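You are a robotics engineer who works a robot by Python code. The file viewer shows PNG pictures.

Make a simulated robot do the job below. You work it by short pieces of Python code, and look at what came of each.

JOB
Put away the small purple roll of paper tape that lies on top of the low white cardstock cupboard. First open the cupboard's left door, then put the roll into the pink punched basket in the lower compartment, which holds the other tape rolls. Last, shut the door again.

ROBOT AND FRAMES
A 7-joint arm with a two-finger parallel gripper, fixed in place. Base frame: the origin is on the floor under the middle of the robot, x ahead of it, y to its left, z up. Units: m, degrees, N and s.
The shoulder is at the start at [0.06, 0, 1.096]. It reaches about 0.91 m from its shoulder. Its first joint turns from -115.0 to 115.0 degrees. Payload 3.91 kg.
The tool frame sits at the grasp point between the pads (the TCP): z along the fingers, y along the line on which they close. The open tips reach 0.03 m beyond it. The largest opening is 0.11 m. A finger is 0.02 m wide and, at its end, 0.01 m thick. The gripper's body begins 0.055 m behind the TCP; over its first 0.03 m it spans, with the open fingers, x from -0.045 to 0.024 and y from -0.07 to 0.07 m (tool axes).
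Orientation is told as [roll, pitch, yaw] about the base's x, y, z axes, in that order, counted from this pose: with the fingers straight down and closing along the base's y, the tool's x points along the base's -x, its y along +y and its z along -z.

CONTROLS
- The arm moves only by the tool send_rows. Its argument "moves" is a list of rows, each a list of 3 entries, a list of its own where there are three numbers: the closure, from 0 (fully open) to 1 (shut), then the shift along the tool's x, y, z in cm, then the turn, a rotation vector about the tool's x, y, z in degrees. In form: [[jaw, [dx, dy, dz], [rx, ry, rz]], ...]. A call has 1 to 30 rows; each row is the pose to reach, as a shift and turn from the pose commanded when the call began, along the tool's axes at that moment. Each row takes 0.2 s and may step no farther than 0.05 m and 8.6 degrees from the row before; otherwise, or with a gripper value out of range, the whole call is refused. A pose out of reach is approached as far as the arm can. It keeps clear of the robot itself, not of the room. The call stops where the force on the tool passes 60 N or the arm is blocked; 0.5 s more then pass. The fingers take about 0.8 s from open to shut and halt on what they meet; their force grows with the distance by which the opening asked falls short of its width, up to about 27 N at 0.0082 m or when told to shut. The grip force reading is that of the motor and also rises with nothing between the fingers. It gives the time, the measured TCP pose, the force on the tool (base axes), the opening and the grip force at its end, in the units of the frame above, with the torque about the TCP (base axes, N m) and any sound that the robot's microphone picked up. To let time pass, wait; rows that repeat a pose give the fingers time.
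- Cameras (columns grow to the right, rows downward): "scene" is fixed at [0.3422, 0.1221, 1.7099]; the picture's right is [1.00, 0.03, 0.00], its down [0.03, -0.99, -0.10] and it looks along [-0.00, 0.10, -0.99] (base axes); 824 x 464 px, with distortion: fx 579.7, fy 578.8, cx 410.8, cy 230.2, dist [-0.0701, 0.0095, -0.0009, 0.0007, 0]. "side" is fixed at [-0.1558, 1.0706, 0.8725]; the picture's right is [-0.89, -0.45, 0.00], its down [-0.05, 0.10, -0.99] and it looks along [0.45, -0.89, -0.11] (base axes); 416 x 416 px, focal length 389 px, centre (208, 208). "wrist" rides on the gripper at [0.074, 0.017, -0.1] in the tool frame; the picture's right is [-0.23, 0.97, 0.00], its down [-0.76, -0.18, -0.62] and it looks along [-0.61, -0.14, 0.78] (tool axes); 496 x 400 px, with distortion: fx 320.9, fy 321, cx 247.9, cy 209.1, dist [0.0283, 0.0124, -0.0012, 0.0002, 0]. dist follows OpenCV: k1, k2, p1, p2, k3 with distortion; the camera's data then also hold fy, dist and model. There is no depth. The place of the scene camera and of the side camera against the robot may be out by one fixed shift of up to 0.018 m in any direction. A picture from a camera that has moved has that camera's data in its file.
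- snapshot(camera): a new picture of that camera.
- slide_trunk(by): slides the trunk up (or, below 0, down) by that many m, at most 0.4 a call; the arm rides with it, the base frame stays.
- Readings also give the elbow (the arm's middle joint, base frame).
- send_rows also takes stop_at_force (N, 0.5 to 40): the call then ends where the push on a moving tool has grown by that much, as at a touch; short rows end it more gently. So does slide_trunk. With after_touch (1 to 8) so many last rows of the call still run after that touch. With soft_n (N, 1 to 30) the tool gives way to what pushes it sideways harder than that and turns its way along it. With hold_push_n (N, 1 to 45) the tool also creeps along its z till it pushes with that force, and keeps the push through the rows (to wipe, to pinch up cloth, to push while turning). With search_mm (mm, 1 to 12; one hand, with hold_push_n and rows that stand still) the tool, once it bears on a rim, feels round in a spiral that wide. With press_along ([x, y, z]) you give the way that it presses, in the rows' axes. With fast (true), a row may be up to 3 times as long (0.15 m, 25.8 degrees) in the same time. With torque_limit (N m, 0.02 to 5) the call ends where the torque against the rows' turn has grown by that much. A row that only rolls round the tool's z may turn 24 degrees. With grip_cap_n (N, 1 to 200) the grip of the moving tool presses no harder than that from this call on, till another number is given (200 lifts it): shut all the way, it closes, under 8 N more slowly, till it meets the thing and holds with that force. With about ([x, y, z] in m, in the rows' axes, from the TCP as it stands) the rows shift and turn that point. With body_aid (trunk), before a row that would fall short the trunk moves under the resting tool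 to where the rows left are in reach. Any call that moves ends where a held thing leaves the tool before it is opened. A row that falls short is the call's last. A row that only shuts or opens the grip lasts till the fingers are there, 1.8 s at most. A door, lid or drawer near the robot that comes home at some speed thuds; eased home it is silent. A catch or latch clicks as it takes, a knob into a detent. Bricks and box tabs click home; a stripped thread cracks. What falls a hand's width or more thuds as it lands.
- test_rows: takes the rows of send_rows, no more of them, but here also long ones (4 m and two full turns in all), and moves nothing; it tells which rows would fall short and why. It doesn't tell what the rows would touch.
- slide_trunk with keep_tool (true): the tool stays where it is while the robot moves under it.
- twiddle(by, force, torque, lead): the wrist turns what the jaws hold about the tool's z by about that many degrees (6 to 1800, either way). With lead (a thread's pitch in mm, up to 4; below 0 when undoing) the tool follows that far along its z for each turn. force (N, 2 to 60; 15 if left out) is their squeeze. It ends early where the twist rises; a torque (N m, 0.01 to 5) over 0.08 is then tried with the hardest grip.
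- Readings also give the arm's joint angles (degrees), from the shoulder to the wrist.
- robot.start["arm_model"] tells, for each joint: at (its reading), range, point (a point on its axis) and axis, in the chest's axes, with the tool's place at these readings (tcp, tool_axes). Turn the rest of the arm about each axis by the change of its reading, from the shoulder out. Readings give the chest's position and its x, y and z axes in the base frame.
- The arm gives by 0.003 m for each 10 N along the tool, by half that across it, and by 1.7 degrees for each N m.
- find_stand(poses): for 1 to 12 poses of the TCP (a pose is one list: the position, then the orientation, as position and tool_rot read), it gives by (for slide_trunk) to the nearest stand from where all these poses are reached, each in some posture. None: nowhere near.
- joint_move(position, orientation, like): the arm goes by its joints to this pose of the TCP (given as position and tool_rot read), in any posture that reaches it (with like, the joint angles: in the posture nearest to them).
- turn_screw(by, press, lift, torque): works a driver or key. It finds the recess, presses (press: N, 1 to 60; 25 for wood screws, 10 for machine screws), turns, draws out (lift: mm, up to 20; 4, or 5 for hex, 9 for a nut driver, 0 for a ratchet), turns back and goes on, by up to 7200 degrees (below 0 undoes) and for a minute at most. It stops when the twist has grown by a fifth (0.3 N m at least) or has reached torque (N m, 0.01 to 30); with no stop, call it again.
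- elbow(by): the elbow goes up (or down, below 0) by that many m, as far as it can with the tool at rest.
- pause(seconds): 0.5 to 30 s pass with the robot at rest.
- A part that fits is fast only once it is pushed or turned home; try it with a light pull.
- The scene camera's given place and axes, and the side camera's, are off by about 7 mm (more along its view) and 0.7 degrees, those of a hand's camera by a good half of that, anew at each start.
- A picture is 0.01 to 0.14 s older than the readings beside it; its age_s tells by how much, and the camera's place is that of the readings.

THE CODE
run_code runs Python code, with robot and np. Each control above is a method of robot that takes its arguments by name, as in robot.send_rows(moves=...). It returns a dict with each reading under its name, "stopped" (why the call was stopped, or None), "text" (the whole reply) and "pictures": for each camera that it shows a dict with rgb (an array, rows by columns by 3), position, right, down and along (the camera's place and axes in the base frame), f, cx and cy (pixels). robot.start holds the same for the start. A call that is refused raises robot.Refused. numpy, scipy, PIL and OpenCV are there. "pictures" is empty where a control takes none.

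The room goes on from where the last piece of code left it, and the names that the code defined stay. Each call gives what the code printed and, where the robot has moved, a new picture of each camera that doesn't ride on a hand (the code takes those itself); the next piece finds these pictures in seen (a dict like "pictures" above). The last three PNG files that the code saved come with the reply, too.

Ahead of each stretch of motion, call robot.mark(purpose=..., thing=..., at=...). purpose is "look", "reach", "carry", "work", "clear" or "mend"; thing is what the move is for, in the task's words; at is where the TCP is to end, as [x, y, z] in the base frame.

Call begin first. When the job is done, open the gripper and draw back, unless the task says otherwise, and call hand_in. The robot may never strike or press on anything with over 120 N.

Request:
begin()

```text
The code runs in /workdir/runs/start0.
time_s: 0.0
position: [0.2587, 0.4399, 1.1101]
tool_rot: [0.0, 0.0, 0.0]
wrist_force: [0.4, 0.1, -1.0]
torque: [0.0, 0.0, -0.02]
width: 0.11
finger_force: 0.1
joint angles: [-80.5, 25.3, -20.4, 95.2, 9.8, 61.3, 57.2]
elbow: [0.1072, 0.1924, 1.4307]
trunk travel left (down, up): [-0.681, 0.309]
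chest position: [0.0001, 0.0012, 1.0958]
chest axes: [[1.0, -0.0002, -0.0001], [0.0002, 1.0, -0.0001], [0.0001, 0.0001, 1.0]]
at 0 s; pictures: scene, side
```

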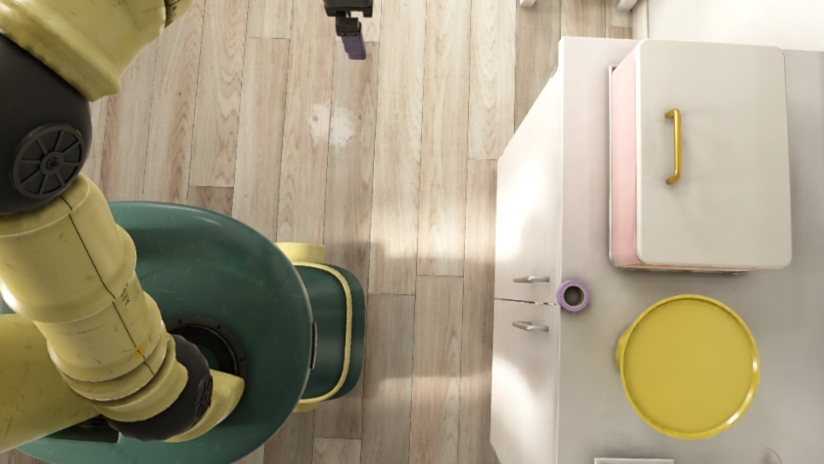

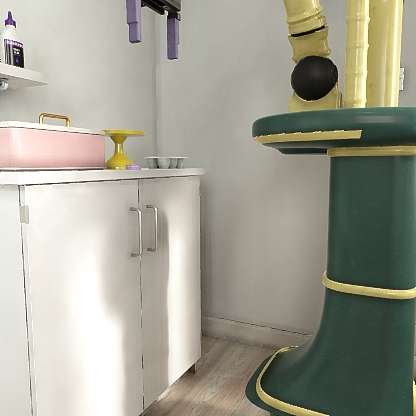

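```python
import json, cv2
from PIL import Image
s=robot.start
for k,v in s.items():
    if k!='pictures': print(k, v)
for c,p in s['pictures'].items():
    print(c,{k:(v if k!='rgb' else v.shape) for k,v in p.items()})
w=robot.snapshot(camera='wrist')
p=w['pictures']['wrist']
print({k:(v if k!='rgb' else v.shape) for k,v in p.items()})
Image.fromarray(p['rgb']).resize((992,800),Image.LANCZOS).save('w.png')
Image.fromarray(s['pictures']['scene']['rgb']).resize((1648,928),Image.LANCZOS).save('sc.png')
Image.fromarray(s['pictures']['side']['rgb']).resize((1248,1248),Image.LANCZOS).save('sd.png')
```

```text
stopped None
text time_s: 0.0
position: [0.2587, 0.4399, 1.1101]
tool_rot: [0.0, 0.0, 0.0]
wrist_force: [0.4, 0.1, -1.0]
torque: [0.0, 0.0, -0.02]
width: 0.11
finger_force: 0.1
joint angles: [-80.5, 25.3, -20.4, 95.2, 9.8, 61.3, 57.2]
elbow: [0.1072, 0.1924, 1.4307]
trunk travel left (down, up): [-0.681, 0.309]
chest position: [0.0001, 0.0012, 1.0958]
chest axes: [[1.0, -0.0002, -0.0001], [0.0002, 1.0, -0.0001], [0.0001, 0.0001, 1.0]]
time_s 0.0
position [0.2587, 0.4399, 1.1101]
tool_rot [0.0, 0.0, 0.0]
wrist_force [0.4, 0.1, -1.0]
torque [0.0, 0.0, -0.02]
width 0.11
finger_force 0.1
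joint angles [-80.5, 25.3, -20.4, 95.2, 9.8, 61.3, 57.2]
elbow [0.1072, 0.1924, 1.4307]
trunk travel left (down, up) [-0.681, 0.309]
chest position [0.0001, 0.0012, 1.0958]
chest axes [[1.0, -0.0002, -0.0001], [0.0002, 1.0, -0.0001], [0.0001, 0.0001, 1.0]]
arm_model {'at': [-80.45, 25.27, -20.38, 95.19, 9.77, 61.3, 57.19], 'range': [[-112.0, 112.0], [-18.0, 155.0], [-147.0, 147.0], [2.0, 147.0], [-164.0, 164.0], [-115.0, 115.0], [-172.0, 172.0]], 'point': [[0.0599, -0.0001, -0.0998], [0.0599, -0.0001, 0.0002], [0.0681, 0.0489, 0.1056], [0.1055, 0.1926, 0.3366], [0.1572, 0.2844, 0.3211], [0.258, 0.4405, 0.2194], [0.258, 0.4405, 0.1494]], 'axis': [[0.0001, 0.0001, -1.0], [-0.9861, 0.1659, -0.0001], [0.0707, 0.4208, 0.9044], [-0.8722, 0.4661, -0.1487], [0.4757, 0.737, -0.4802], [-0.8401, 0.5424, 0.0001], [-0.0001, 0.0, -1.0]], 'slides': [False, False, False, False, False, False, False], 'tcp': [0.258, 0.4405, 0.0144], 'tool_axes': [[-1.0, 0.0006, 0.0001], [0.0006, 1.0, 0.0], [-0.0001, 0.0, -1.0]]}
scene {'position': array([0.3422, 0.1221, 1.7099]), 'right': array([0.9995, 0.0312, 0.    ]), 'down': array([ 0.031 , -0.9942, -0.1026]), 'along': array([-0.0032,  0.1026, -0.9947]), 'f': 579.7, 'cx': 410.8, 'cy': 230.2, 'fy': 578.8, 'dist': array([-0.0701,  0.0095, -0.0009,  0.0007,  0.    ]), 'model': 'radial', 'age_s': 0.122, 'rgb': (464, 824, 3)}
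wrist {'position': array([0.1856, 0.4575, 1.2092]), 'right': array([ 2.283e-01,  9.736e-01, -8.000e-04]), 'down': array([ 0.7624, -0.1783,  0.6222]), 'along': array([ 0.6055, -0.1427, -0.7829]), 'f': 320.9, 'cx': 247.9, 'cy': 209.1, 'fy': 321.0, 'dist': array([ 0.0283,  0.0124, -0.0012,  0.0002,  0.    ]), 'model': 'radial', 'age_s': 0.112, 'rgb': (400, 496, 3)}
side {'position': array([-0.1558,  1.0706,  0.8725]), 'right': array([-0.893, -0.45 ,  0.   ]), 'down': array([-0.0492,  0.0977, -0.994 ]), 'along': array([ 0.4473, -0.8877, -0.1094]), 'f': 389.0, 'cx': 208.0, 'cy': 208.0, 'age_s': 0.108, 'rgb': (416, 416, 3)}
{'position': array([0.1856, 0.4575, 1.2092]), 'right': array([ 2.283e-01,  9.736e-01, -8.000e-04]), 'down': array([ 0.7624, -0.1783,  0.6222]), 'along': array([ 0.6055, -0.1427, -0.7829]), 'f': 320.9, 'cx': 247.9, 'cy': 209.1, 'fy': 321.0, 'dist': array([ 0.0283,  0.0124, -0.0012,  0.0002,  0.    ]), 'model': 'radial', 'age_s': 0.112, 'rgb': (400, 496, 3)}
at 0 s; pictures: w.png, sc.png, sd.png
```

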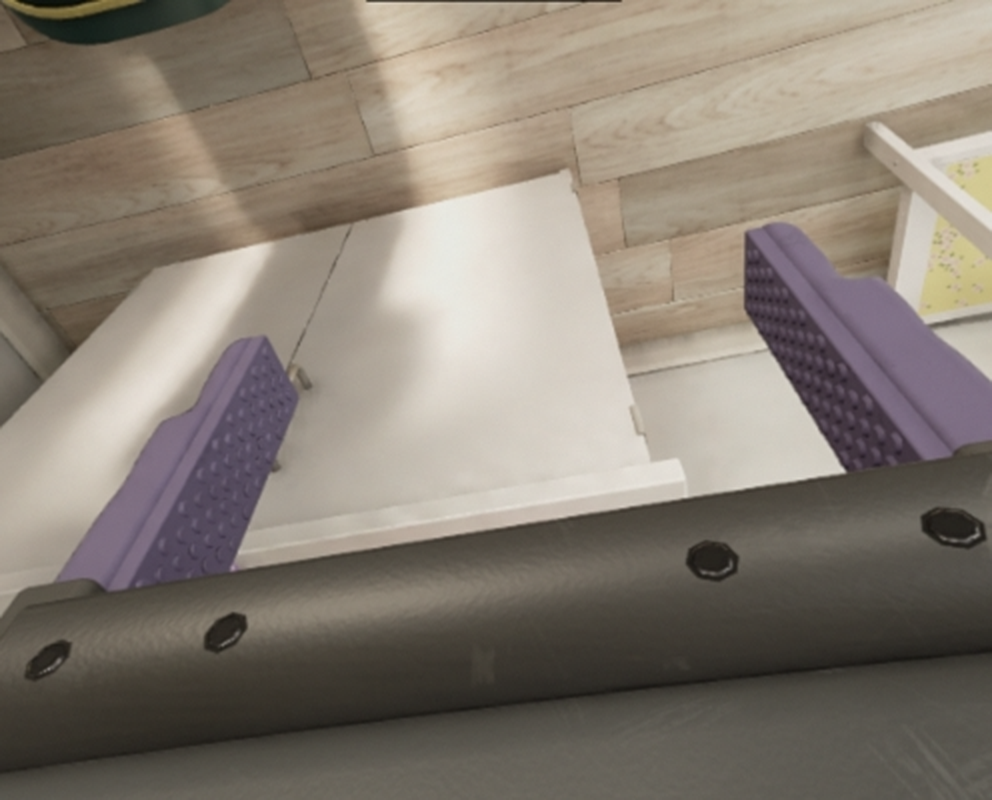

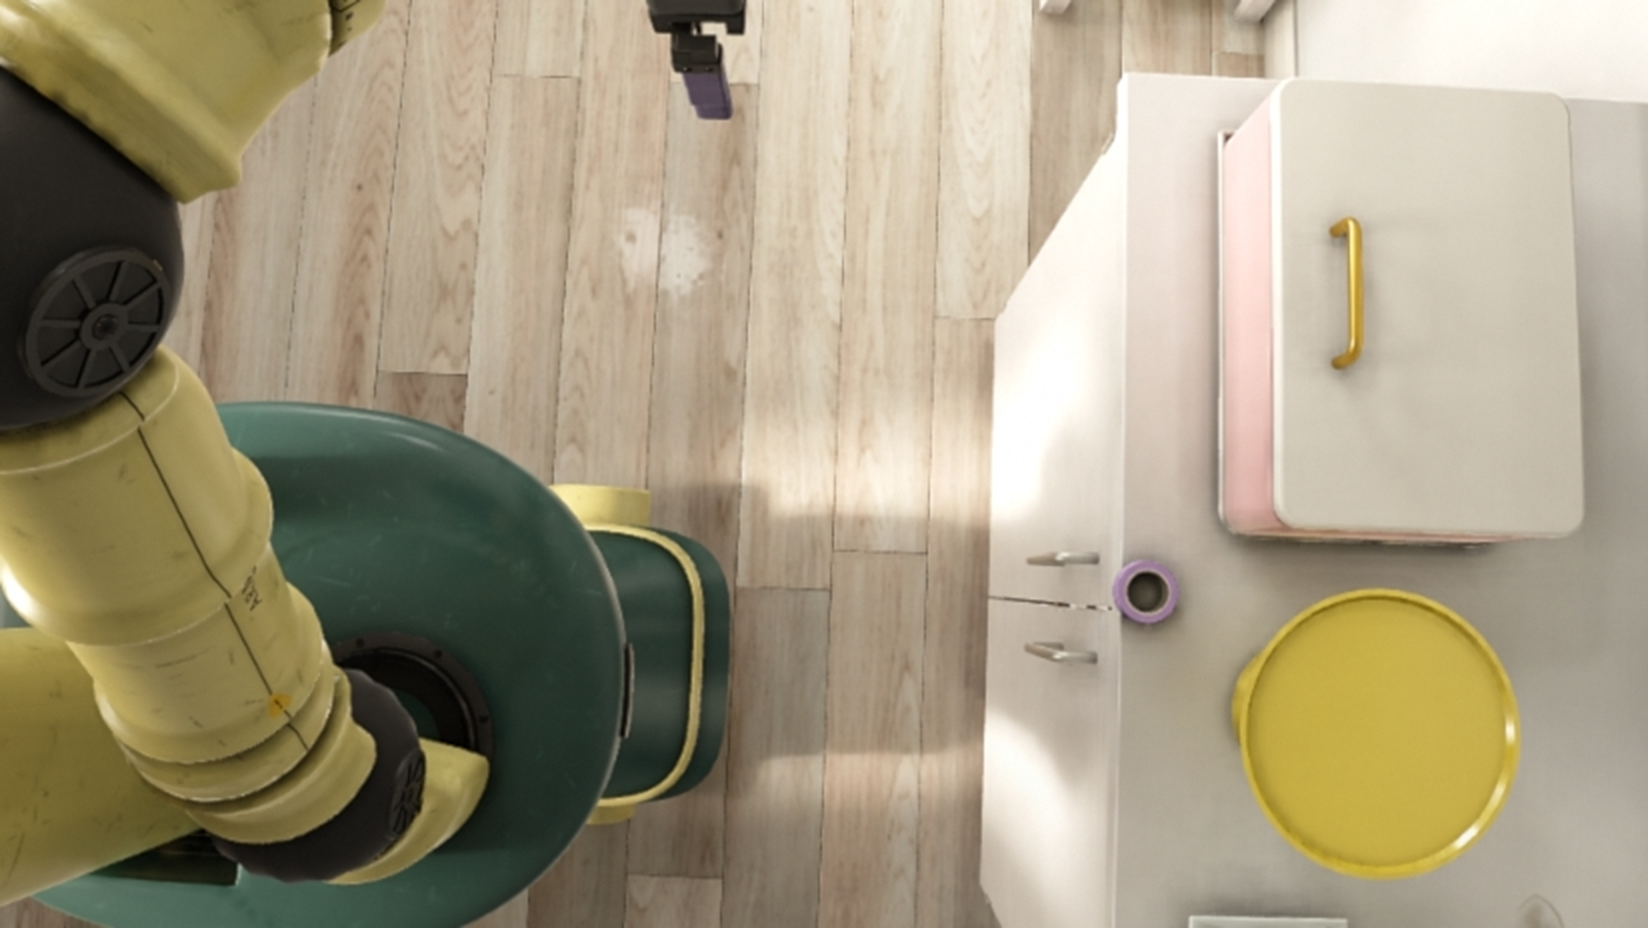

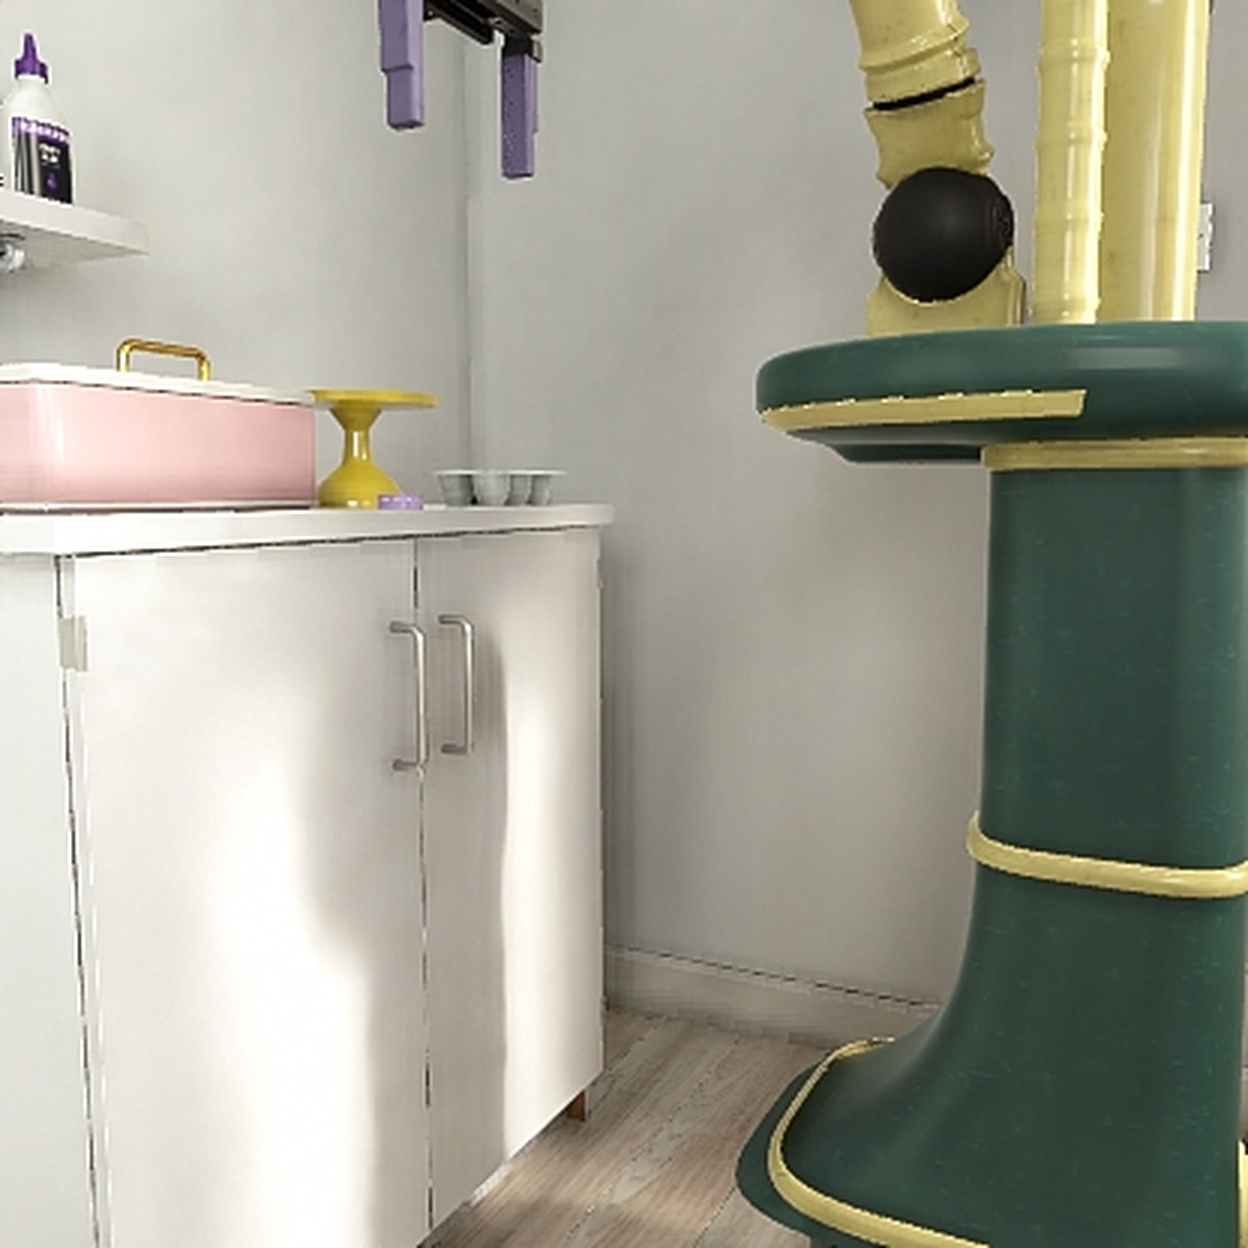

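```python
from scipy.spatial.transform import Rotation as R
P0=robot.start['pictures']
def ray(p,u,v):
    fy=p.get('fy',p['f'])
    K=np.array([[p['f'],0,p['cx']],[0,fy,p['cy']],[0,0,1.]])
    d=np.array(p.get('dist',np.zeros(5)),float)
    x,y=cv2.undistortPoints(np.array([[[u,v]]],float),K,d).ravel()
    r=x*np.array(p['right'])+y*np.array(p['down'])+np.array(p['along'])
    return np.array(p['position']),r/np.linalg.norm(r)
def proj(p,X):
    X=np.atleast_2d(np.array(X,float))-np.array(p['position'])
    C=np.stack([X@p['right'],X@p['down'],X@p['along']],1)
    fy=p.get('fy',p['f'])
    K=np.array([[p['f'],0,p['cx']],[0,fy,p['cy']],[0,0,1.]])
    d=np.array(p.get('dist',np.zeros(5)),float)
    return cv2.projectPoints(C,np.zeros(3),np.zeros(3),K,d)[0].reshape(-1,2)
def tri(*obs):
    A=np.zeros((3,3));b=np.zeros(3);rs=[]
    for p,u,v in obs:
        o,r=ray(p,u,v);M=np.eye(3)-np.outer(r,r);A+=M;b+=M@o;rs.append((o,M))
    X=np.linalg.solve(A,b)
    return X.round(4),[round(float(np.linalg.norm(M@(X-o))),4) for o,M in rs]
def onplane(p,u,v,ax,val):
    o,r=ray(p,u,v);return (o+r*(val-o[ax])/r[ax]).round(4)
def crop(p,x0,y0,x1,y1,k,name,grid=10):
    im=p['rgb'][y0:y1,x0:x1]
    im=cv2.resize(im,None,fx=k,fy=k,interpolation=cv2.INTER_CUBIC).copy()
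    for x in range((x0+grid-1)//grid*grid,x1,grid):
        X=int((x-x0+.5)*k);cv2.line(im,(X,0),(X,8),(255,0,0),1);cv2.putText(im,str(x),(X-12,20),0,0.35,(255,0,0),1)
    for y in range((y0+grid-1)//grid*grid,y1,grid):
        Y=int((y-y0+.5)*k);cv2.line(im,(0,Y),(8,Y),(255,0,0),1);cv2.putText(im,str(y),(10,Y+4),0,0.35,(255,0,0),1)
    Image.fromarray(im).save(name)
crop(P0['scene'],490,255,600,345,10,'a.png')
crop(P0['side'],110,150,210,270,9,'b.png')
crop(P0['side'],0,150,80,250,9,'c.png')
```

```text
at 0 s; pictures: a.png, b.png, c.png
```

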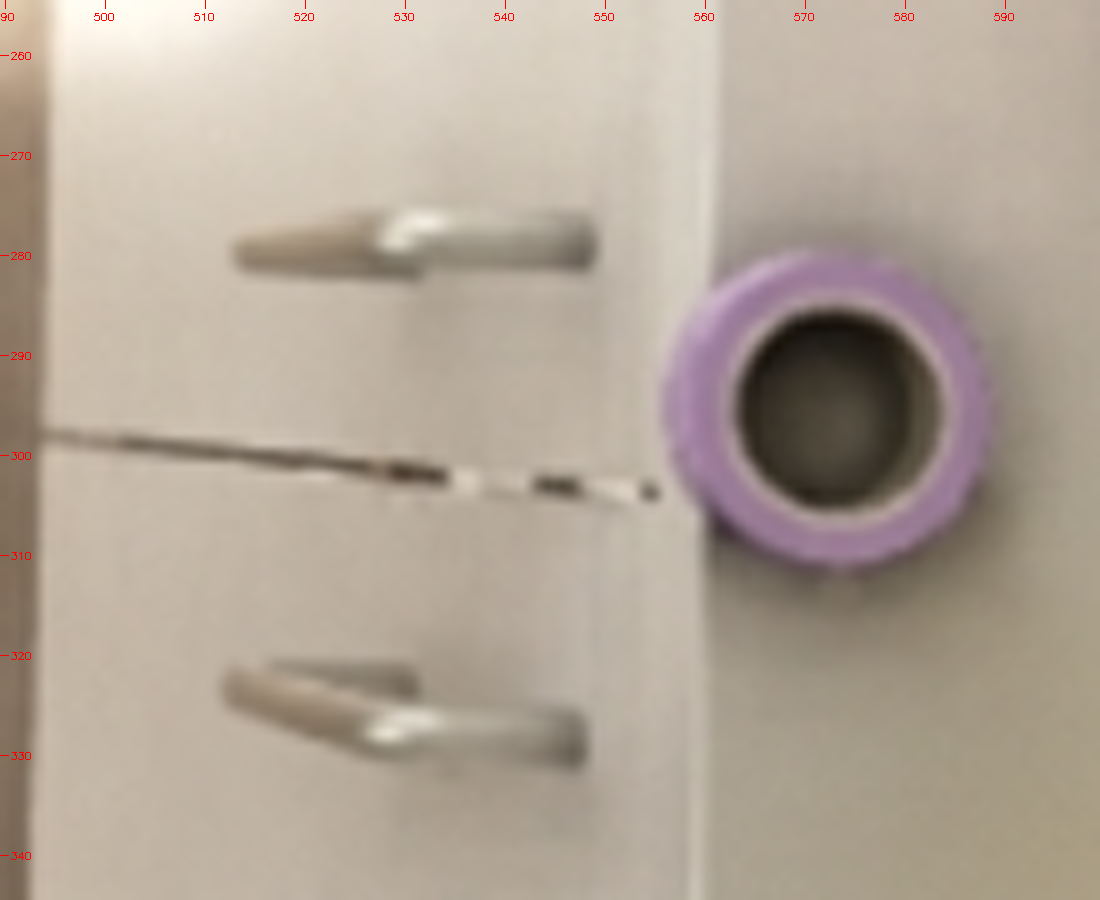

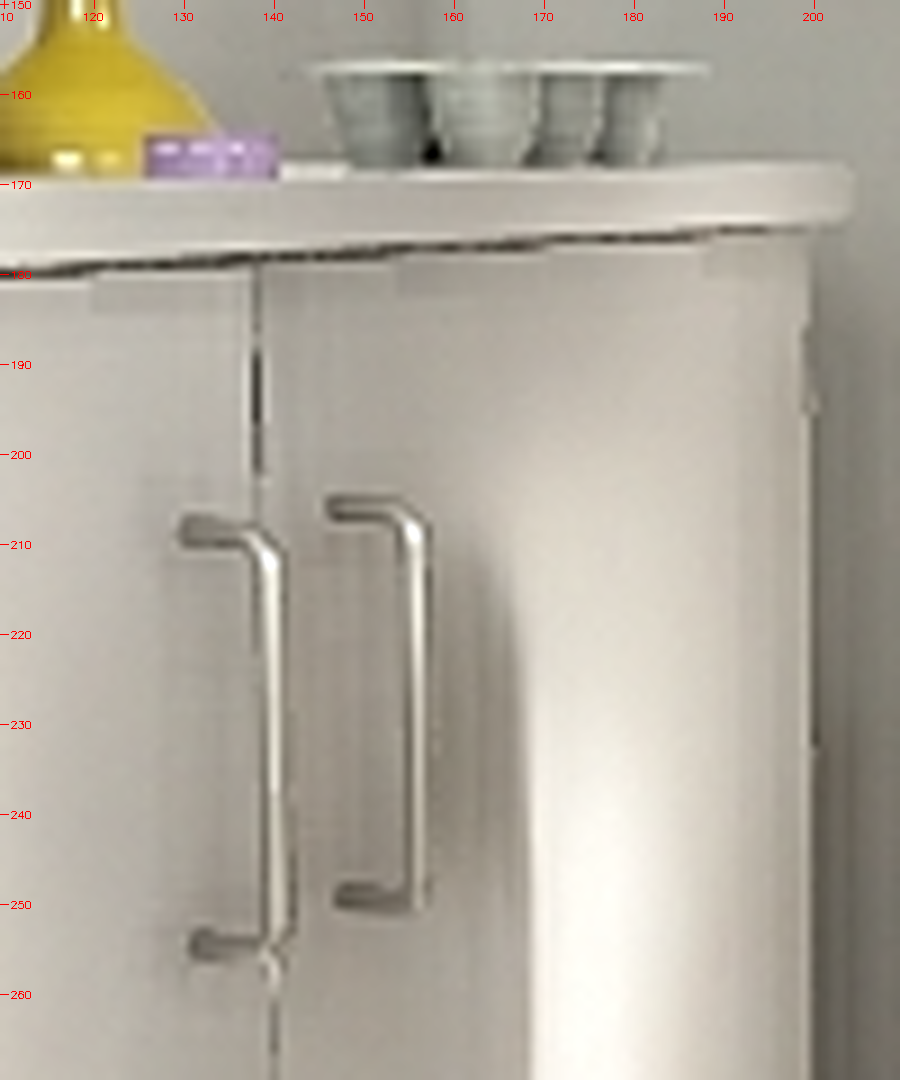

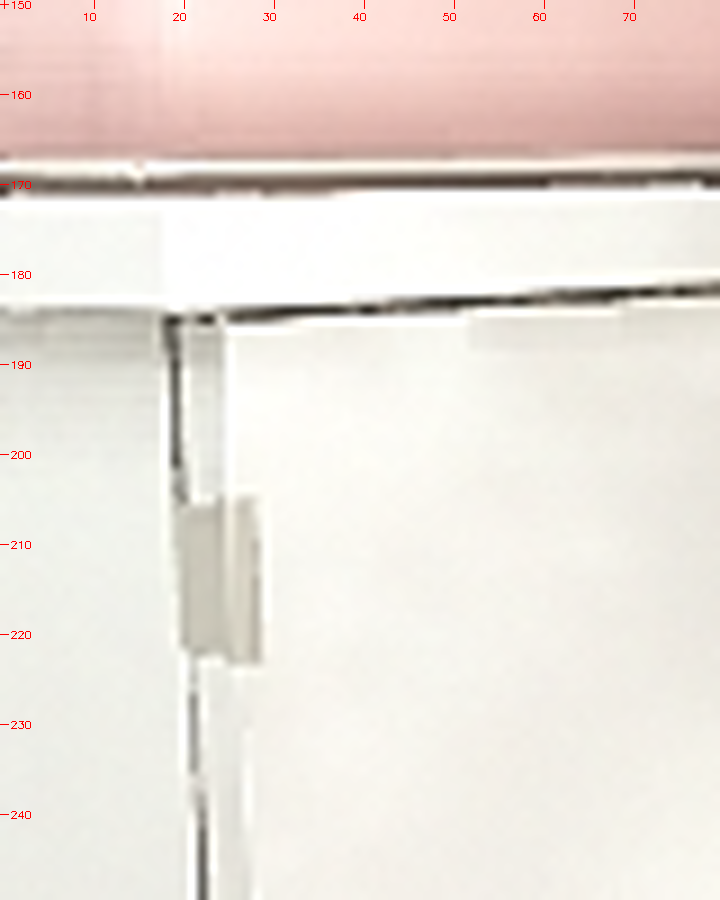

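```python
S,D,W=P0['scene'],P0['side'],P0['wrist']
print('Lh top base',tri((S,548,278.7),(D,130.5,208.3)))
print('Lh top corner',tri((S,529.5,278.5),(D,139.8,209.5)))
print('Lh bot corner',tri((S,514.5,280),(D,140.8,254.5)))
print('Lh bot base',tri((S,531,280),(D,131.7,254.3)))
print('Rh top base',tri((S,547,328.5),(D,146.5,205.7)))
print('Rh top corner',tri((S,528.5,327.8),(D,155.8,206.5)))
print('Rh bot corner',tri((S,513.5,323),(D,156,249.5)))
print('roll top',tri((S,573.3,295.7),(D,133,164.5)))
print('seam top',tri((S,555.5,303.7),(D,138,178.5)))
crop(S,530,20,600,100,11,'a.png')
crop(W,270,170,370,270,9,'b.png')
crop(W,110,70,310,250,5,'c.png')
```

```text
Lh top base (array([0.5692, 0.1468, 0.7451]), [0.001, 0.001])
Lh top corner (array([0.5376, 0.1456, 0.7432]), [0.0022, 0.0022])
Lh bot corner (array([0.5368, 0.1456, 0.608 ]), [0.0019, 0.0019])
Lh bot base (array([0.5692, 0.1468, 0.6055]), [0.0015, 0.0015])
Rh top base (array([0.5691, 0.0648, 0.7451]), [0.0002, 0.0002])
Rh top corner (array([0.5368, 0.0641, 0.7443]), [0.0022, 0.0022])
Rh bot corner (array([0.5369, 0.0648, 0.6073]), [0.0013, 0.0013])
roll top (array([0.5761, 0.1203, 0.8746]), [0.0003, 0.0003])
seam top (array([0.5635, 0.1091, 0.8319]), [0.0026, 0.0026])
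at 0 s; pictures: a.png, b.png, c.png
```

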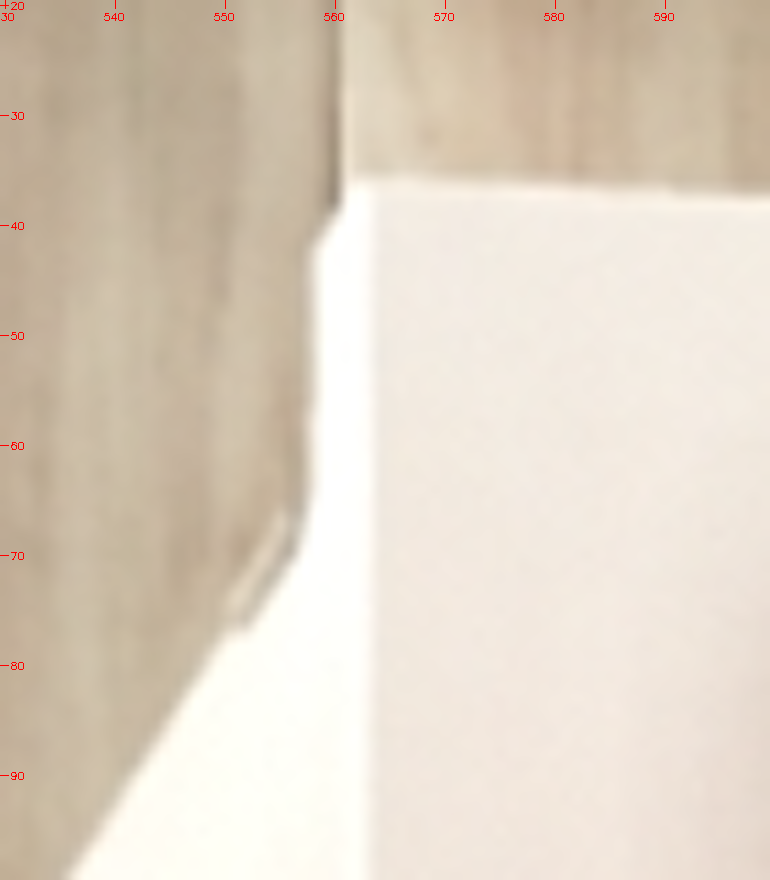

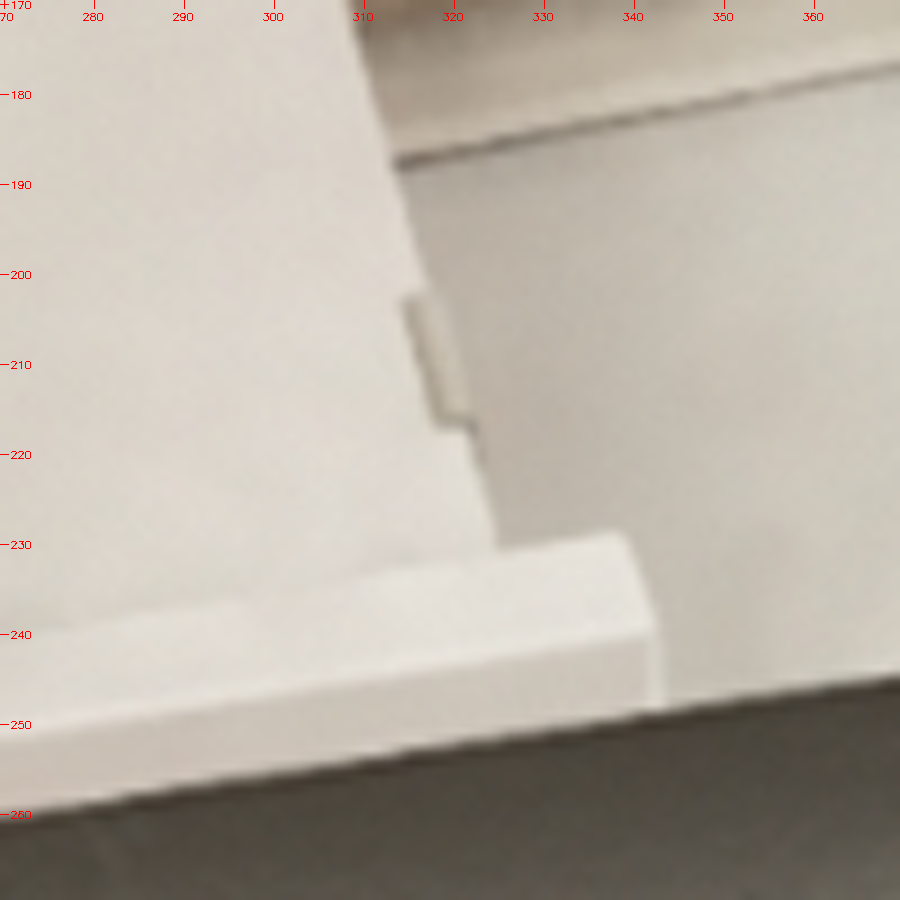

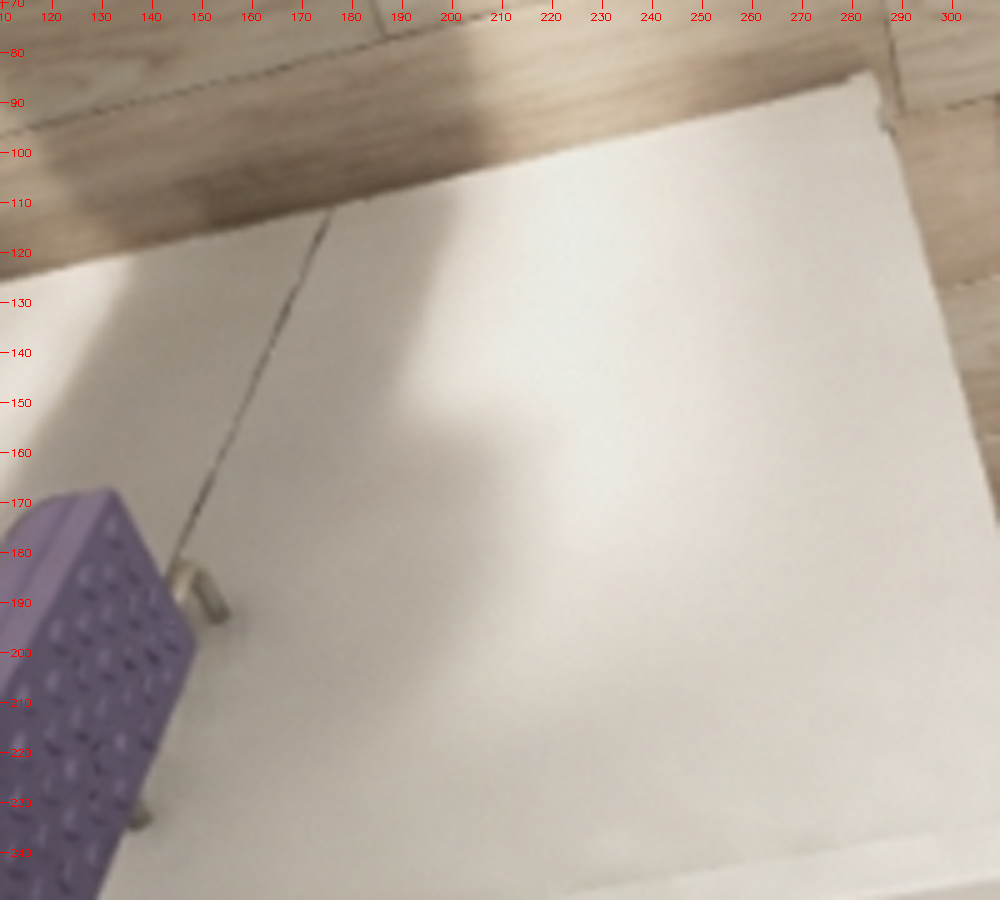

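```python
print('top corner',tri((S,562.5,36),(D,17.8,171.3)),tri((S,562.5,36),(W,342,239.5)),tri((D,17.8,171.3),(W,342,239.5)))
print('hinge top',tri((S,556,67.5),(D,26.3,204.8)),tri((S,556,67.5),(W,320,216.5)),tri((D,26.3,204.8),(W,320,216.5)))
print('hinge bot',tri((S,551,76.5),(D,26.8,223)),tri((S,551,76.5),(W,316.5,202)),tri((D,26.8,223),(W,316.5,202)))
print('Lh bot base',tri((S,531,280),(W,153.6,192.6)),tri((D,131.7,254.3),(W,153.6,192.6)))
print('Lh top base',tri((S,548,278.7),(W,137.8,233)),tri((D,130.5,208.3),(W,137.8,233)))
print('seam bot',tri((S,494,298),(W,175.7,111.5)),tri((S,494,298),(D,143.2,409.5)),tri((W,175.7,111.5),(D,143.2,409.5)))
print('door corner',tri((S,497.5,160),(W,284,84)))
tcp=np.array([0.2587,0.4399,1.1101])
for sy in (1,-1):
    pts=[tcp+[dx,sy*dy,-0.03] for dx in(-.01,.01) for dy in (.055,.065)]
    print(sy,proj(D,pts).round(1).tolist(),proj(S,pts).round(1).tolist(),proj(W,pts).round(1).tolist())
crop(S,320,0,400,80,10,'a.png')
crop(D,115,0,195,80,10,'b.png')
```

```text
top corner (array([0.5651, 0.5202, 0.8593]), [0.0011, 0.0011]) (array([0.5679, 0.5246, 0.84  ]), [0.0036, 0.0036]) (array([0.5551, 0.5229, 0.8562]), [0.0061, 0.0061])
hinge top (array([0.5728, 0.498 , 0.7868]), [0.0009, 0.0009]) (array([0.5751, 0.5014, 0.7682]), [0.0034, 0.0034]) (array([0.5634, 0.5007, 0.785 ]), [0.0055, 0.0055])
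hinge bot (array([0.5742, 0.4978, 0.7467]), [0.0012, 0.0012]) (array([0.5771, 0.5026, 0.7232]), [0.0035, 0.0035]) (array([0.5625, 0.5017, 0.7456]), [0.006, 0.006])
Lh bot base (array([0.5678, 0.1444, 0.5946]), [0.0059, 0.0059]) (array([0.5597, 0.1494, 0.6061]), [0.0045, 0.0045])
Lh top base (array([0.5683, 0.1442, 0.7333]), [0.0056, 0.0056]) (array([0.5586, 0.1512, 0.7448]), [0.0048, 0.0048])
seam bot (array([0.5702, 0.1026, 0.0751]), [0.0072, 0.0072]) (array([0.5724, 0.1044, 0.0798]), [0.0039, 0.0039]) (array([0.5649, 0.1025, 0.0806]), [0.0033, 0.0033])
door corner (array([0.5786, 0.5043, 0.0342]), [0.0097, 0.0097])
1 [[148.6, 43.8], [145.2, 42.2], [139.2, 45.4], [135.6, 43.8]] [[340.6, -34.8], [341.1, -42.6], [357.8, -34.4], [358.2, -42.3]] [[370.9, 115.1], [396.4, 109.4], [370.5, 156.8], [393.8, 152.1]]
-1 [[181.3, 59.3], [183.9, 60.5], [172.6, 60.5], [175.3, 61.7]] [[335.8, 54.7], [335.4, 63.1], [353.3, 55.2], [352.9, 63.6]] [[126.9, 167.5], [107.0, 171.6], [145.2, 201.0], [126.8, 204.6]]
at 0 s; pictures: a.png, b.png
```

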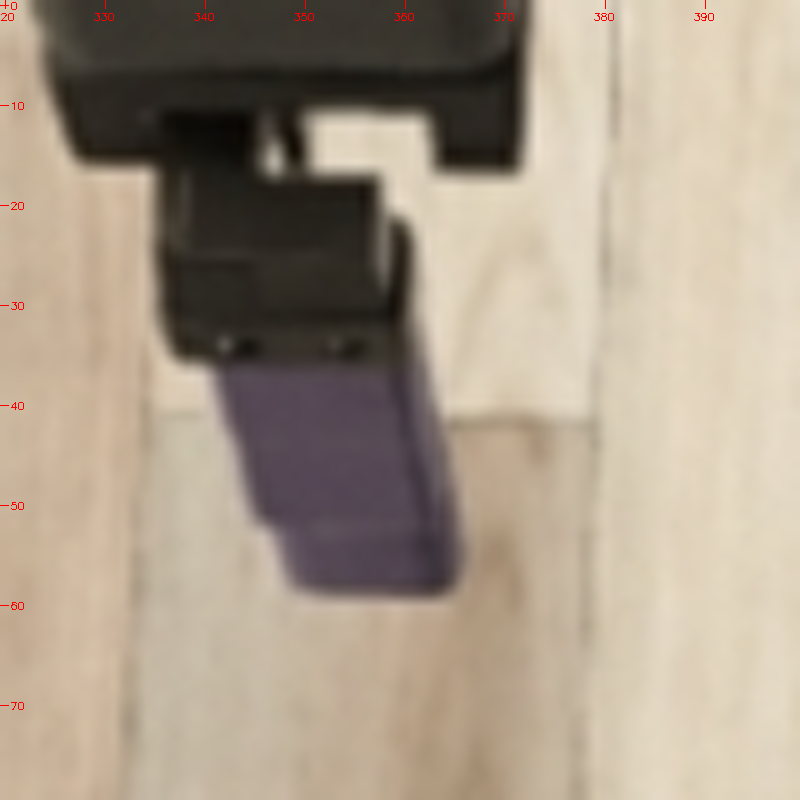

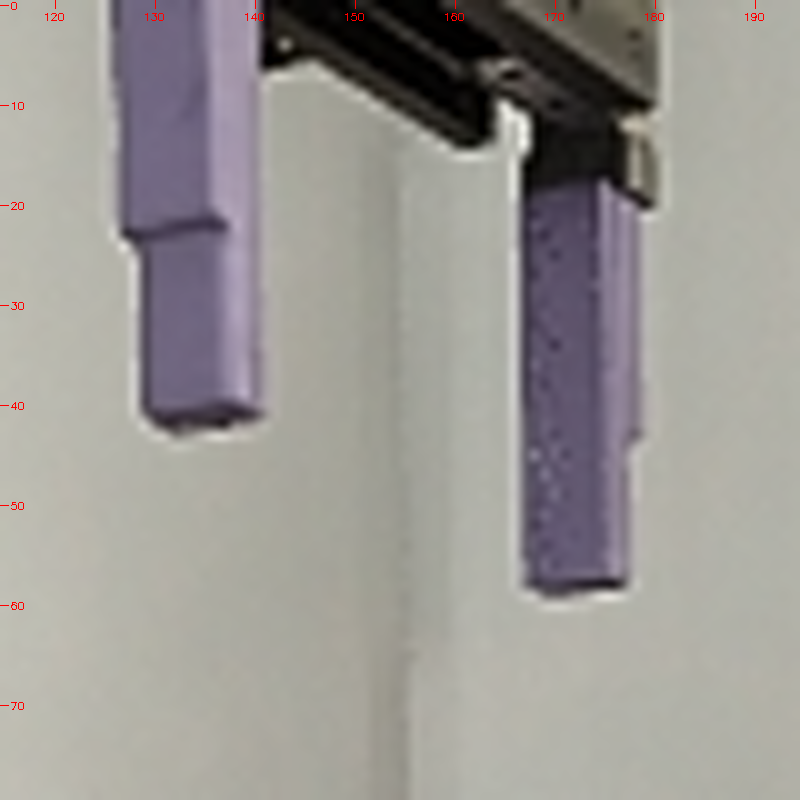

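```python
from scipy.optimize import least_squares
R0=np.diag([-1.,1,-1])
def Rt(rpy): return R.from_euler('xyz',rpy,degrees=True).as_matrix()@R0
def rpy_of(M): return R.from_matrix(M@R0.T).as_euler('xyz',degrees=True)
def ori(down,yaw): return Rt([0,-(90-down),yaw])
print(ori(30,20).round(2))
def corr(p,kind,x,M=None):
    q=dict(p)
    if kind=='wrist':
        dp=M@x[15:18]; Q=R.from_rotvec(M@x[18:21]).as_matrix()
    else:
        i=3 if kind=='scene' else 9
        dp=x[0:3]+x[i:i+3]; Q=R.from_rotvec(x[i+3:i+6]).as_matrix()
    q['position']=np.array(p['position'])+dp
    for k in('right','down','along'): q[k]=Q@np.array(p[k])
    return q
sig=np.array([.009]*3+([.004]*3+[.007]*3)*2+[.0025]*3+[.004]*3)
views={'S':(S,'scene',None),'D':(D,'side',None),'W0':(W,'wrist',Rt([0,0,0]))}
obs={'Ltb':[('S',548,278.7),('D',130.5,208.3),('W0',137.8,233)],
'Lbb':[('S',531,280),('D',131.7,254.3),('W0',153.6,192.6)],
'Ltc':[('S',529.5,278.5),('D',139.8,209.0)],
'Lbc':[('S',514.5,280),('D',140.8,255)],
'Rtb':[('S',547,328.5),('D',146.5,205.7)],
'Rbb':[('S',530.5,323.3),('D',147.5,249)],
'roll':[('S',573.3,295.7),('D',133,164.5)],
'topc':[('S',562.5,36),('D',17.8,171.3),('W0',342,239.5)],
'ht':[('S',556,67.5),('D',26.3,204.8),('W0',320,216.5)],
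'hb':[('S',551,76.5),('D',26.8,223),('W0',316.5,202)],
'seamb':[('S',494,298),('W0',175.7,111.5),('D',143.2,409.5)]}
known=[(tcp+[0,-.064,-.03],'S',356.3,59),(tcp+[0,.06,-.03],'D',134.8,41),(tcp+[0,-.06,-.03],'D',172.3,58),
(tcp+[0,.055,-.03],'W0',373,135.5),(tcp+[0,-.055,-.03],'W0',140.5,183)]
def BA(verbose=True):
    names=list(obs)
    X0=np.concatenate([tri(*[(views[v][0],a,b) for v,a,b in obs[n]])[0] for n in names])
    def res(z):
        x=z[:21]*sig; cams={k:corr(p,kind,x,M) for k,(p,kind,M) in views.items()}
        r=list(z[:21])
        for i,n in enumerate(names):
            for v,a,b in obs[n]: r+=list((proj(cams[v],z[21+3*i:24+3*i])[0]-[a,b])/0.8)
        for X,v,a,b in known: r+=list((proj(cams[v],X)[0]-[a,b])/(1.5 if v[0]=='W' else 0.8))
        return np.array(r)
    o=least_squares(res,np.concatenate([np.zeros(21),X0]),loss='soft_l1')
    pts={n:o.x[21+3*i:24+3*i] for i,n in enumerate(names)}
    if verbose:
        print('cost',o.cost,o.x[:21].round(1))
        for n in pts: print(n,pts[n].round(4))
    return o.x[:21]*sig,pts
cx,pts=BA()
am=robot.start['arm_model']
AP=np.array(am['point']);AA=np.array(am['axis']);AA/=np.linalg.norm(AA,axis=1)[:,None];Q0=np.array(am['at']);RG=np.array(am['range'])
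def fk(q,chest=(0,0.0,1.0958)):
    M=np.eye(3);t=np.zeros(3);ps=[]
    for i in range(7):
        ps.append(M@AP[i]+t+chest)
        Ri=R.from_rotvec(AA[i]*np.radians(q[i]-Q0[i])).as_matrix()
        t=t+M@(AP[i]-Ri@AP[i]);M=M@Ri
    return M@np.array(am['tcp'])+t+chest, M@np.array(am['tool_axes']).T, np.array(ps)
def ik(p,M,q0,cz):
    def r(q):
        a,B,_=fk(q,(0,0,cz))
        return np.concatenate([(a-p)*1000,R.from_matrix(B@M.T).as_rotvec()*300,(q-q0)*0.02])
    o=least_squares(r,np.clip(q0,RG[:,0]+.1,RG[:,1]-.1),bounds=(RG[:,0],RG[:,1]))
    return o.x,np.linalg.norm(o.fun[:6])
```

```text
[[-0.47 -0.34  0.81]
 [-0.17  0.94  0.3 ]
 [-0.87  0.   -0.5 ]]
cost 4.928716308110857 [-1.  -0.8 -0.  -0.3  0.3  0.5  0.2  0.6  0.5 -0.  -0.6 -0.6  0.3 -0.1
  0.2  0.1 -0.6 -0.7 -0.3  0.1  0.5]
Ltb [0.5572 0.1438 0.7409]
Lbb [0.5567 0.1439 0.6029]
Ltc [0.5257 0.1427 0.741 ]
Lbc [0.5246 0.1428 0.6037]
Rtb [0.557  0.061  0.7411]
Rbb [0.5572 0.0618 0.6025]
roll [0.5645 0.1165 0.8702]
topc [0.5508 0.5174 0.8559]
ht [0.5587 0.4953 0.7844]
hb [0.5593 0.4958 0.7439]
seamb [0.5592 0.1019 0.0804]
at 0 s; pictures: none, as the robot has not moved
```

```python
H=np.array([0.558,0.4955,0]);BAR=np.array([0.525,0.1435,0.69])
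def Rz(a): return R.from_euler('z',a,degrees=True).as_matrix()
def bar_at(a): return H+Rz(-a)@(BAR-H)
def door_dist(P,a):
    L=(np.atleast_2d(P)-H)@Rz(-a)
    lo=np.array([0,-.393,.08]);hi=np.array([.02,0,.83])
    return np.linalg.norm(np.maximum(0,np.maximum(lo-L,L-hi)),axis=1).min()
def seg(a,b,n=15): return a+(b-a)*np.linspace(0,1,n)[:,None]
for cz in (1.0958,0.95,0.88):
  for yend in (-30,-45):
    q=np.array([-15,60,0,100,0,-60,0.]);print('cz',cz,'yend',yend)
    for a in (0,20,40,60,75,85):
        M=ori(30,15+(yend-15)*a/85);p=bar_at(a)-0.008*M[:,2]
        q,e=ik(p,M,q,cz);_,_,ps=fk(q,(0,0,cz))
        print(a,p.round(3),q.round(0),round(e,1),'elb',ps[3].round(2),'wr',ps[5].round(2),'clr',round(door_dist(np.vstack([seg(ps[3],ps[5]),seg(ps[1],ps[3])]),a),3))
def rows_for(poses,p0,M0):
    return [[float(j),(M0.T@(np.array(p)-p0)*100).tolist(),R.from_matrix(M0.T@M).as_rotvec(degrees=True).tolist()] for j,p,M in poses]
M=ori(30,15)
print(robot.test_rows(moves=rows_for([(0.5,BAR-0.1*M[:,2],M)],tcp,R0))['text'])
```

```text
cz 1.0958 yend -30
0 [0.518 0.142 0.694] [-17.  84.   1. 119.   3. -83.  -0.] 0.0 elb [0.43 0.12 1.1 ] wr [0.35 0.1  0.8 ] clr 0.194
20 [0.4   0.175 0.694] [ -24.   92.   15.  129.   25. -103.    2.] 0.0 elb [0.41 0.17 1.05] wr [0.22 0.16 0.8 ] clr 0.148
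40 [0.3   0.248 0.694] [ -34.  100.   35.  123.   48. -114.    4.] 0.0 elb [0.36 0.23 1.  ] wr [0.12 0.27 0.8 ] clr 0.109
60 [0.23  0.35  0.694] [ -49.  103.   49.  102.   65. -115.    0.] 0.0 elb [0.29 0.3  0.99] wr [0.06 0.4  0.8 ] clr 0.092
75 [0.203 0.439 0.694] [ -59.  104.   56.   78.   71. -114.  -10.] 0.0 elb [0.22 0.34 0.98] wr [0.04 0.51 0.8 ] clr 0.081
85 [0.198 0.501 0.694] [ -69.  106.   59.   53.   72. -111.  -22.] 0.0 elb [0.16 0.36 0.97] wr [0.04 0.59 0.8 ] clr 0.084
cz 1.0958 yend -45
0 [0.518 0.142 0.694] [-17.  84.   1. 119.   3. -83.  -0.] 0.0 elb [0.43 0.12 1.1 ] wr [0.35 0.1  0.8 ] clr 0.194
20 [0.4   0.176 0.694] [ -25.   92.   17.  128.   29. -102.    2.] 0.0 elb [0.41 0.17 1.05] wr [0.22 0.17 0.8 ] clr 0.15
40 [0.3   0.249 0.694] [ -35.  100.   38.  120.   55. -113.    6.] 0.0 elb [0.36 0.23 1.  ] wr [0.13 0.29 0.8 ] clr 0.113
60 [0.231 0.351 0.694] [ -49.  103.   52.   96.   72. -115.    3.] 0.0 elb [0.28 0.3  0.99] wr [0.07 0.43 0.8 ] clr 0.097
75 [0.204 0.441 0.694] [ -61.  105.   59.   67.   78. -115.   -8.] 0.0 elb [0.21 0.34 0.97] wr [0.06 0.55 0.8 ] clr 0.082
85 [0.2   0.503 0.694] [ -76.  109.   60.   30.   79. -113.  -26.] 0.0 elb [0.12 0.36 0.95] wr [0.07 0.63 0.8 ] clr 0.088
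cz 0.95 yend -30
0 [0.518 0.142 0.694] [-17.  61.   1. 136.   3. -77.  -0.] 0.0 elb [0.4  0.11 1.11] wr [0.35 0.1  0.8 ] clr 0.202
20 [0.4   0.175 0.694] [-33.  67.  12. 147.  34. -94.  10.] 4.0 elb [0.37 0.21 1.07] wr [0.22 0.16 0.79] clr 0.169
40 [0.3   0.248 0.694] [-48.  70.  30. 141.  69. -96.  14.] 0.0 elb [0.3  0.29 1.06] wr [0.12 0.27 0.8 ] clr 0.156
60 [0.23  0.35  0.694] [-57.  73.  41. 118.  90. -99.   4.] 0.0 elb [0.25 0.33 1.04] wr [0.06 0.4  0.8 ] clr 0.128
75 [0.203 0.439 0.694] [ -64.   77.   44.   94.   96. -104.   -7.] 0.0 elb [0.21 0.36 1.01] wr [0.04 0.51 0.8 ] clr 0.1
85 [0.198 0.501 0.694] [ -69.   81.   44.   73.   98. -108.  -17.] 0.0 elb [0.17 0.37 0.98] wr [0.04 0.59 0.8 ] clr 0.084
cz 0.95 yend -45
0 [0.518 0.142 0.694] [-17.  61.   1. 136.   3. -77.  -0.] 0.0 elb [0.4  0.11 1.11] wr [0.35 0.1  0.8 ] clr 0.202
20 [0.4   0.176 0.694] [-32.  67.  15. 147.  39. -94.  10.] 0.0 elb [0.37 0.2  1.07] wr [0.22 0.17 0.8 ] clr 0.173
40 [0.3   0.249 0.694] [-46.  70.  33. 137.  76. -96.  13.] 0.0 elb [0.3  0.29 1.06] wr [0.13 0.29 0.8 ] clr 0.159
60 [0.231 0.351 0.694] [ -56.   74.   43.  112.   97. -101.    5.] 0.0 elb [0.25 0.33 1.03] wr [0.07 0.43 0.8 ] clr 0.13
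75 [0.204 0.441 0.694] [ -63.   79.   45.   85.  104. -108.   -5.] 0.0 elb [0.21 0.36 1.  ] wr [0.06 0.55 0.8 ] clr 0.097
85 [0.2   0.503 0.694] [ -70.   85.   45.   59.  105. -114.  -16.] 0.0 elb [0.17 0.37 0.96] wr [0.07 0.63 0.8 ] clr 0.073
cz 0.88 yend -30
0 [0.518 0.142 0.694] [-18.  48.   1. 141.   3. -69.  -0.] 0.0 elb [0.36 0.1  1.11] wr [0.35 0.1  0.8 ] clr 0.21
20 [0.4   0.175 0.694] [-43.  51.   4. 147.  40. -75.   9.] 33.1 elb [0.3  0.23 1.09] wr [0.24 0.19 0.79] clr 0.186
40 [0.3   0.248 0.694] [-61.  51.  18. 146.  76. -77.  13.] 0.0 elb [0.21 0.29 1.1 ] wr [0.12 0.27 0.8 ] clr 0.184
60 [0.23  0.35  0.694] [-68.  55.  28. 122. 101. -83.  -2.] 0.0 elb [0.17 0.32 1.08] wr [0.06 0.4  0.8 ] clr 0.155
75 [0.203 0.439 0.694] [-72.  61.  29.  98. 110. -92. -14.] 0.0 elb [0.15 0.35 1.04] wr [0.04 0.51 0.8 ] clr 0.124
85 [0.198 0.501 0.694] [-76.  68.  29.  77. 113. -99. -23.] 0.0 elb [0.13 0.37 1.  ] wr [0.04 0.59 0.8 ] clr 0.103
cz 0.88 yend -45
0 [0.518 0.142 0.694] [-18.  48.   1. 141.   3. -69.  -0.] 0.0 elb [0.36 0.1  1.11] wr [0.35 0.1  0.8 ] clr 0.21
20 [0.4   0.176 0.694] [-43.  51.   5. 147.  45. -75.  10.] 26.0 elb [0.29 0.23 1.1 ] wr [0.24 0.2  0.79] clr 0.192
40 [0.3   0.249 0.694] [-59.  51.  20. 142.  83. -77.  10.] 0.0 elb [0.21 0.29 1.1 ] wr [0.13 0.29 0.8 ] clr 0.188
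60 [0.231 0.351 0.694] [-66.  56.  29. 116. 109. -86.  -3.] 0.0 elb [0.18 0.32 1.07] wr [0.07 0.43 0.8 ] clr 0.155
75 [0.204 0.441 0.694] [-71.  64.  30.  89. 118. -98. -12.] 0.0 elb [0.16 0.35 1.02] wr [0.06 0.55 0.8 ] clr 0.116
85 [0.2   0.503 0.694] [ -75.   73.   29.   64.  120. -108.  -21.] 0.0 elb [0.14 0.37 0.97] wr [0.07 0.63 0.8 ] clr 0.086
every row is in reach
at 0 s; pictures: scene, side
```

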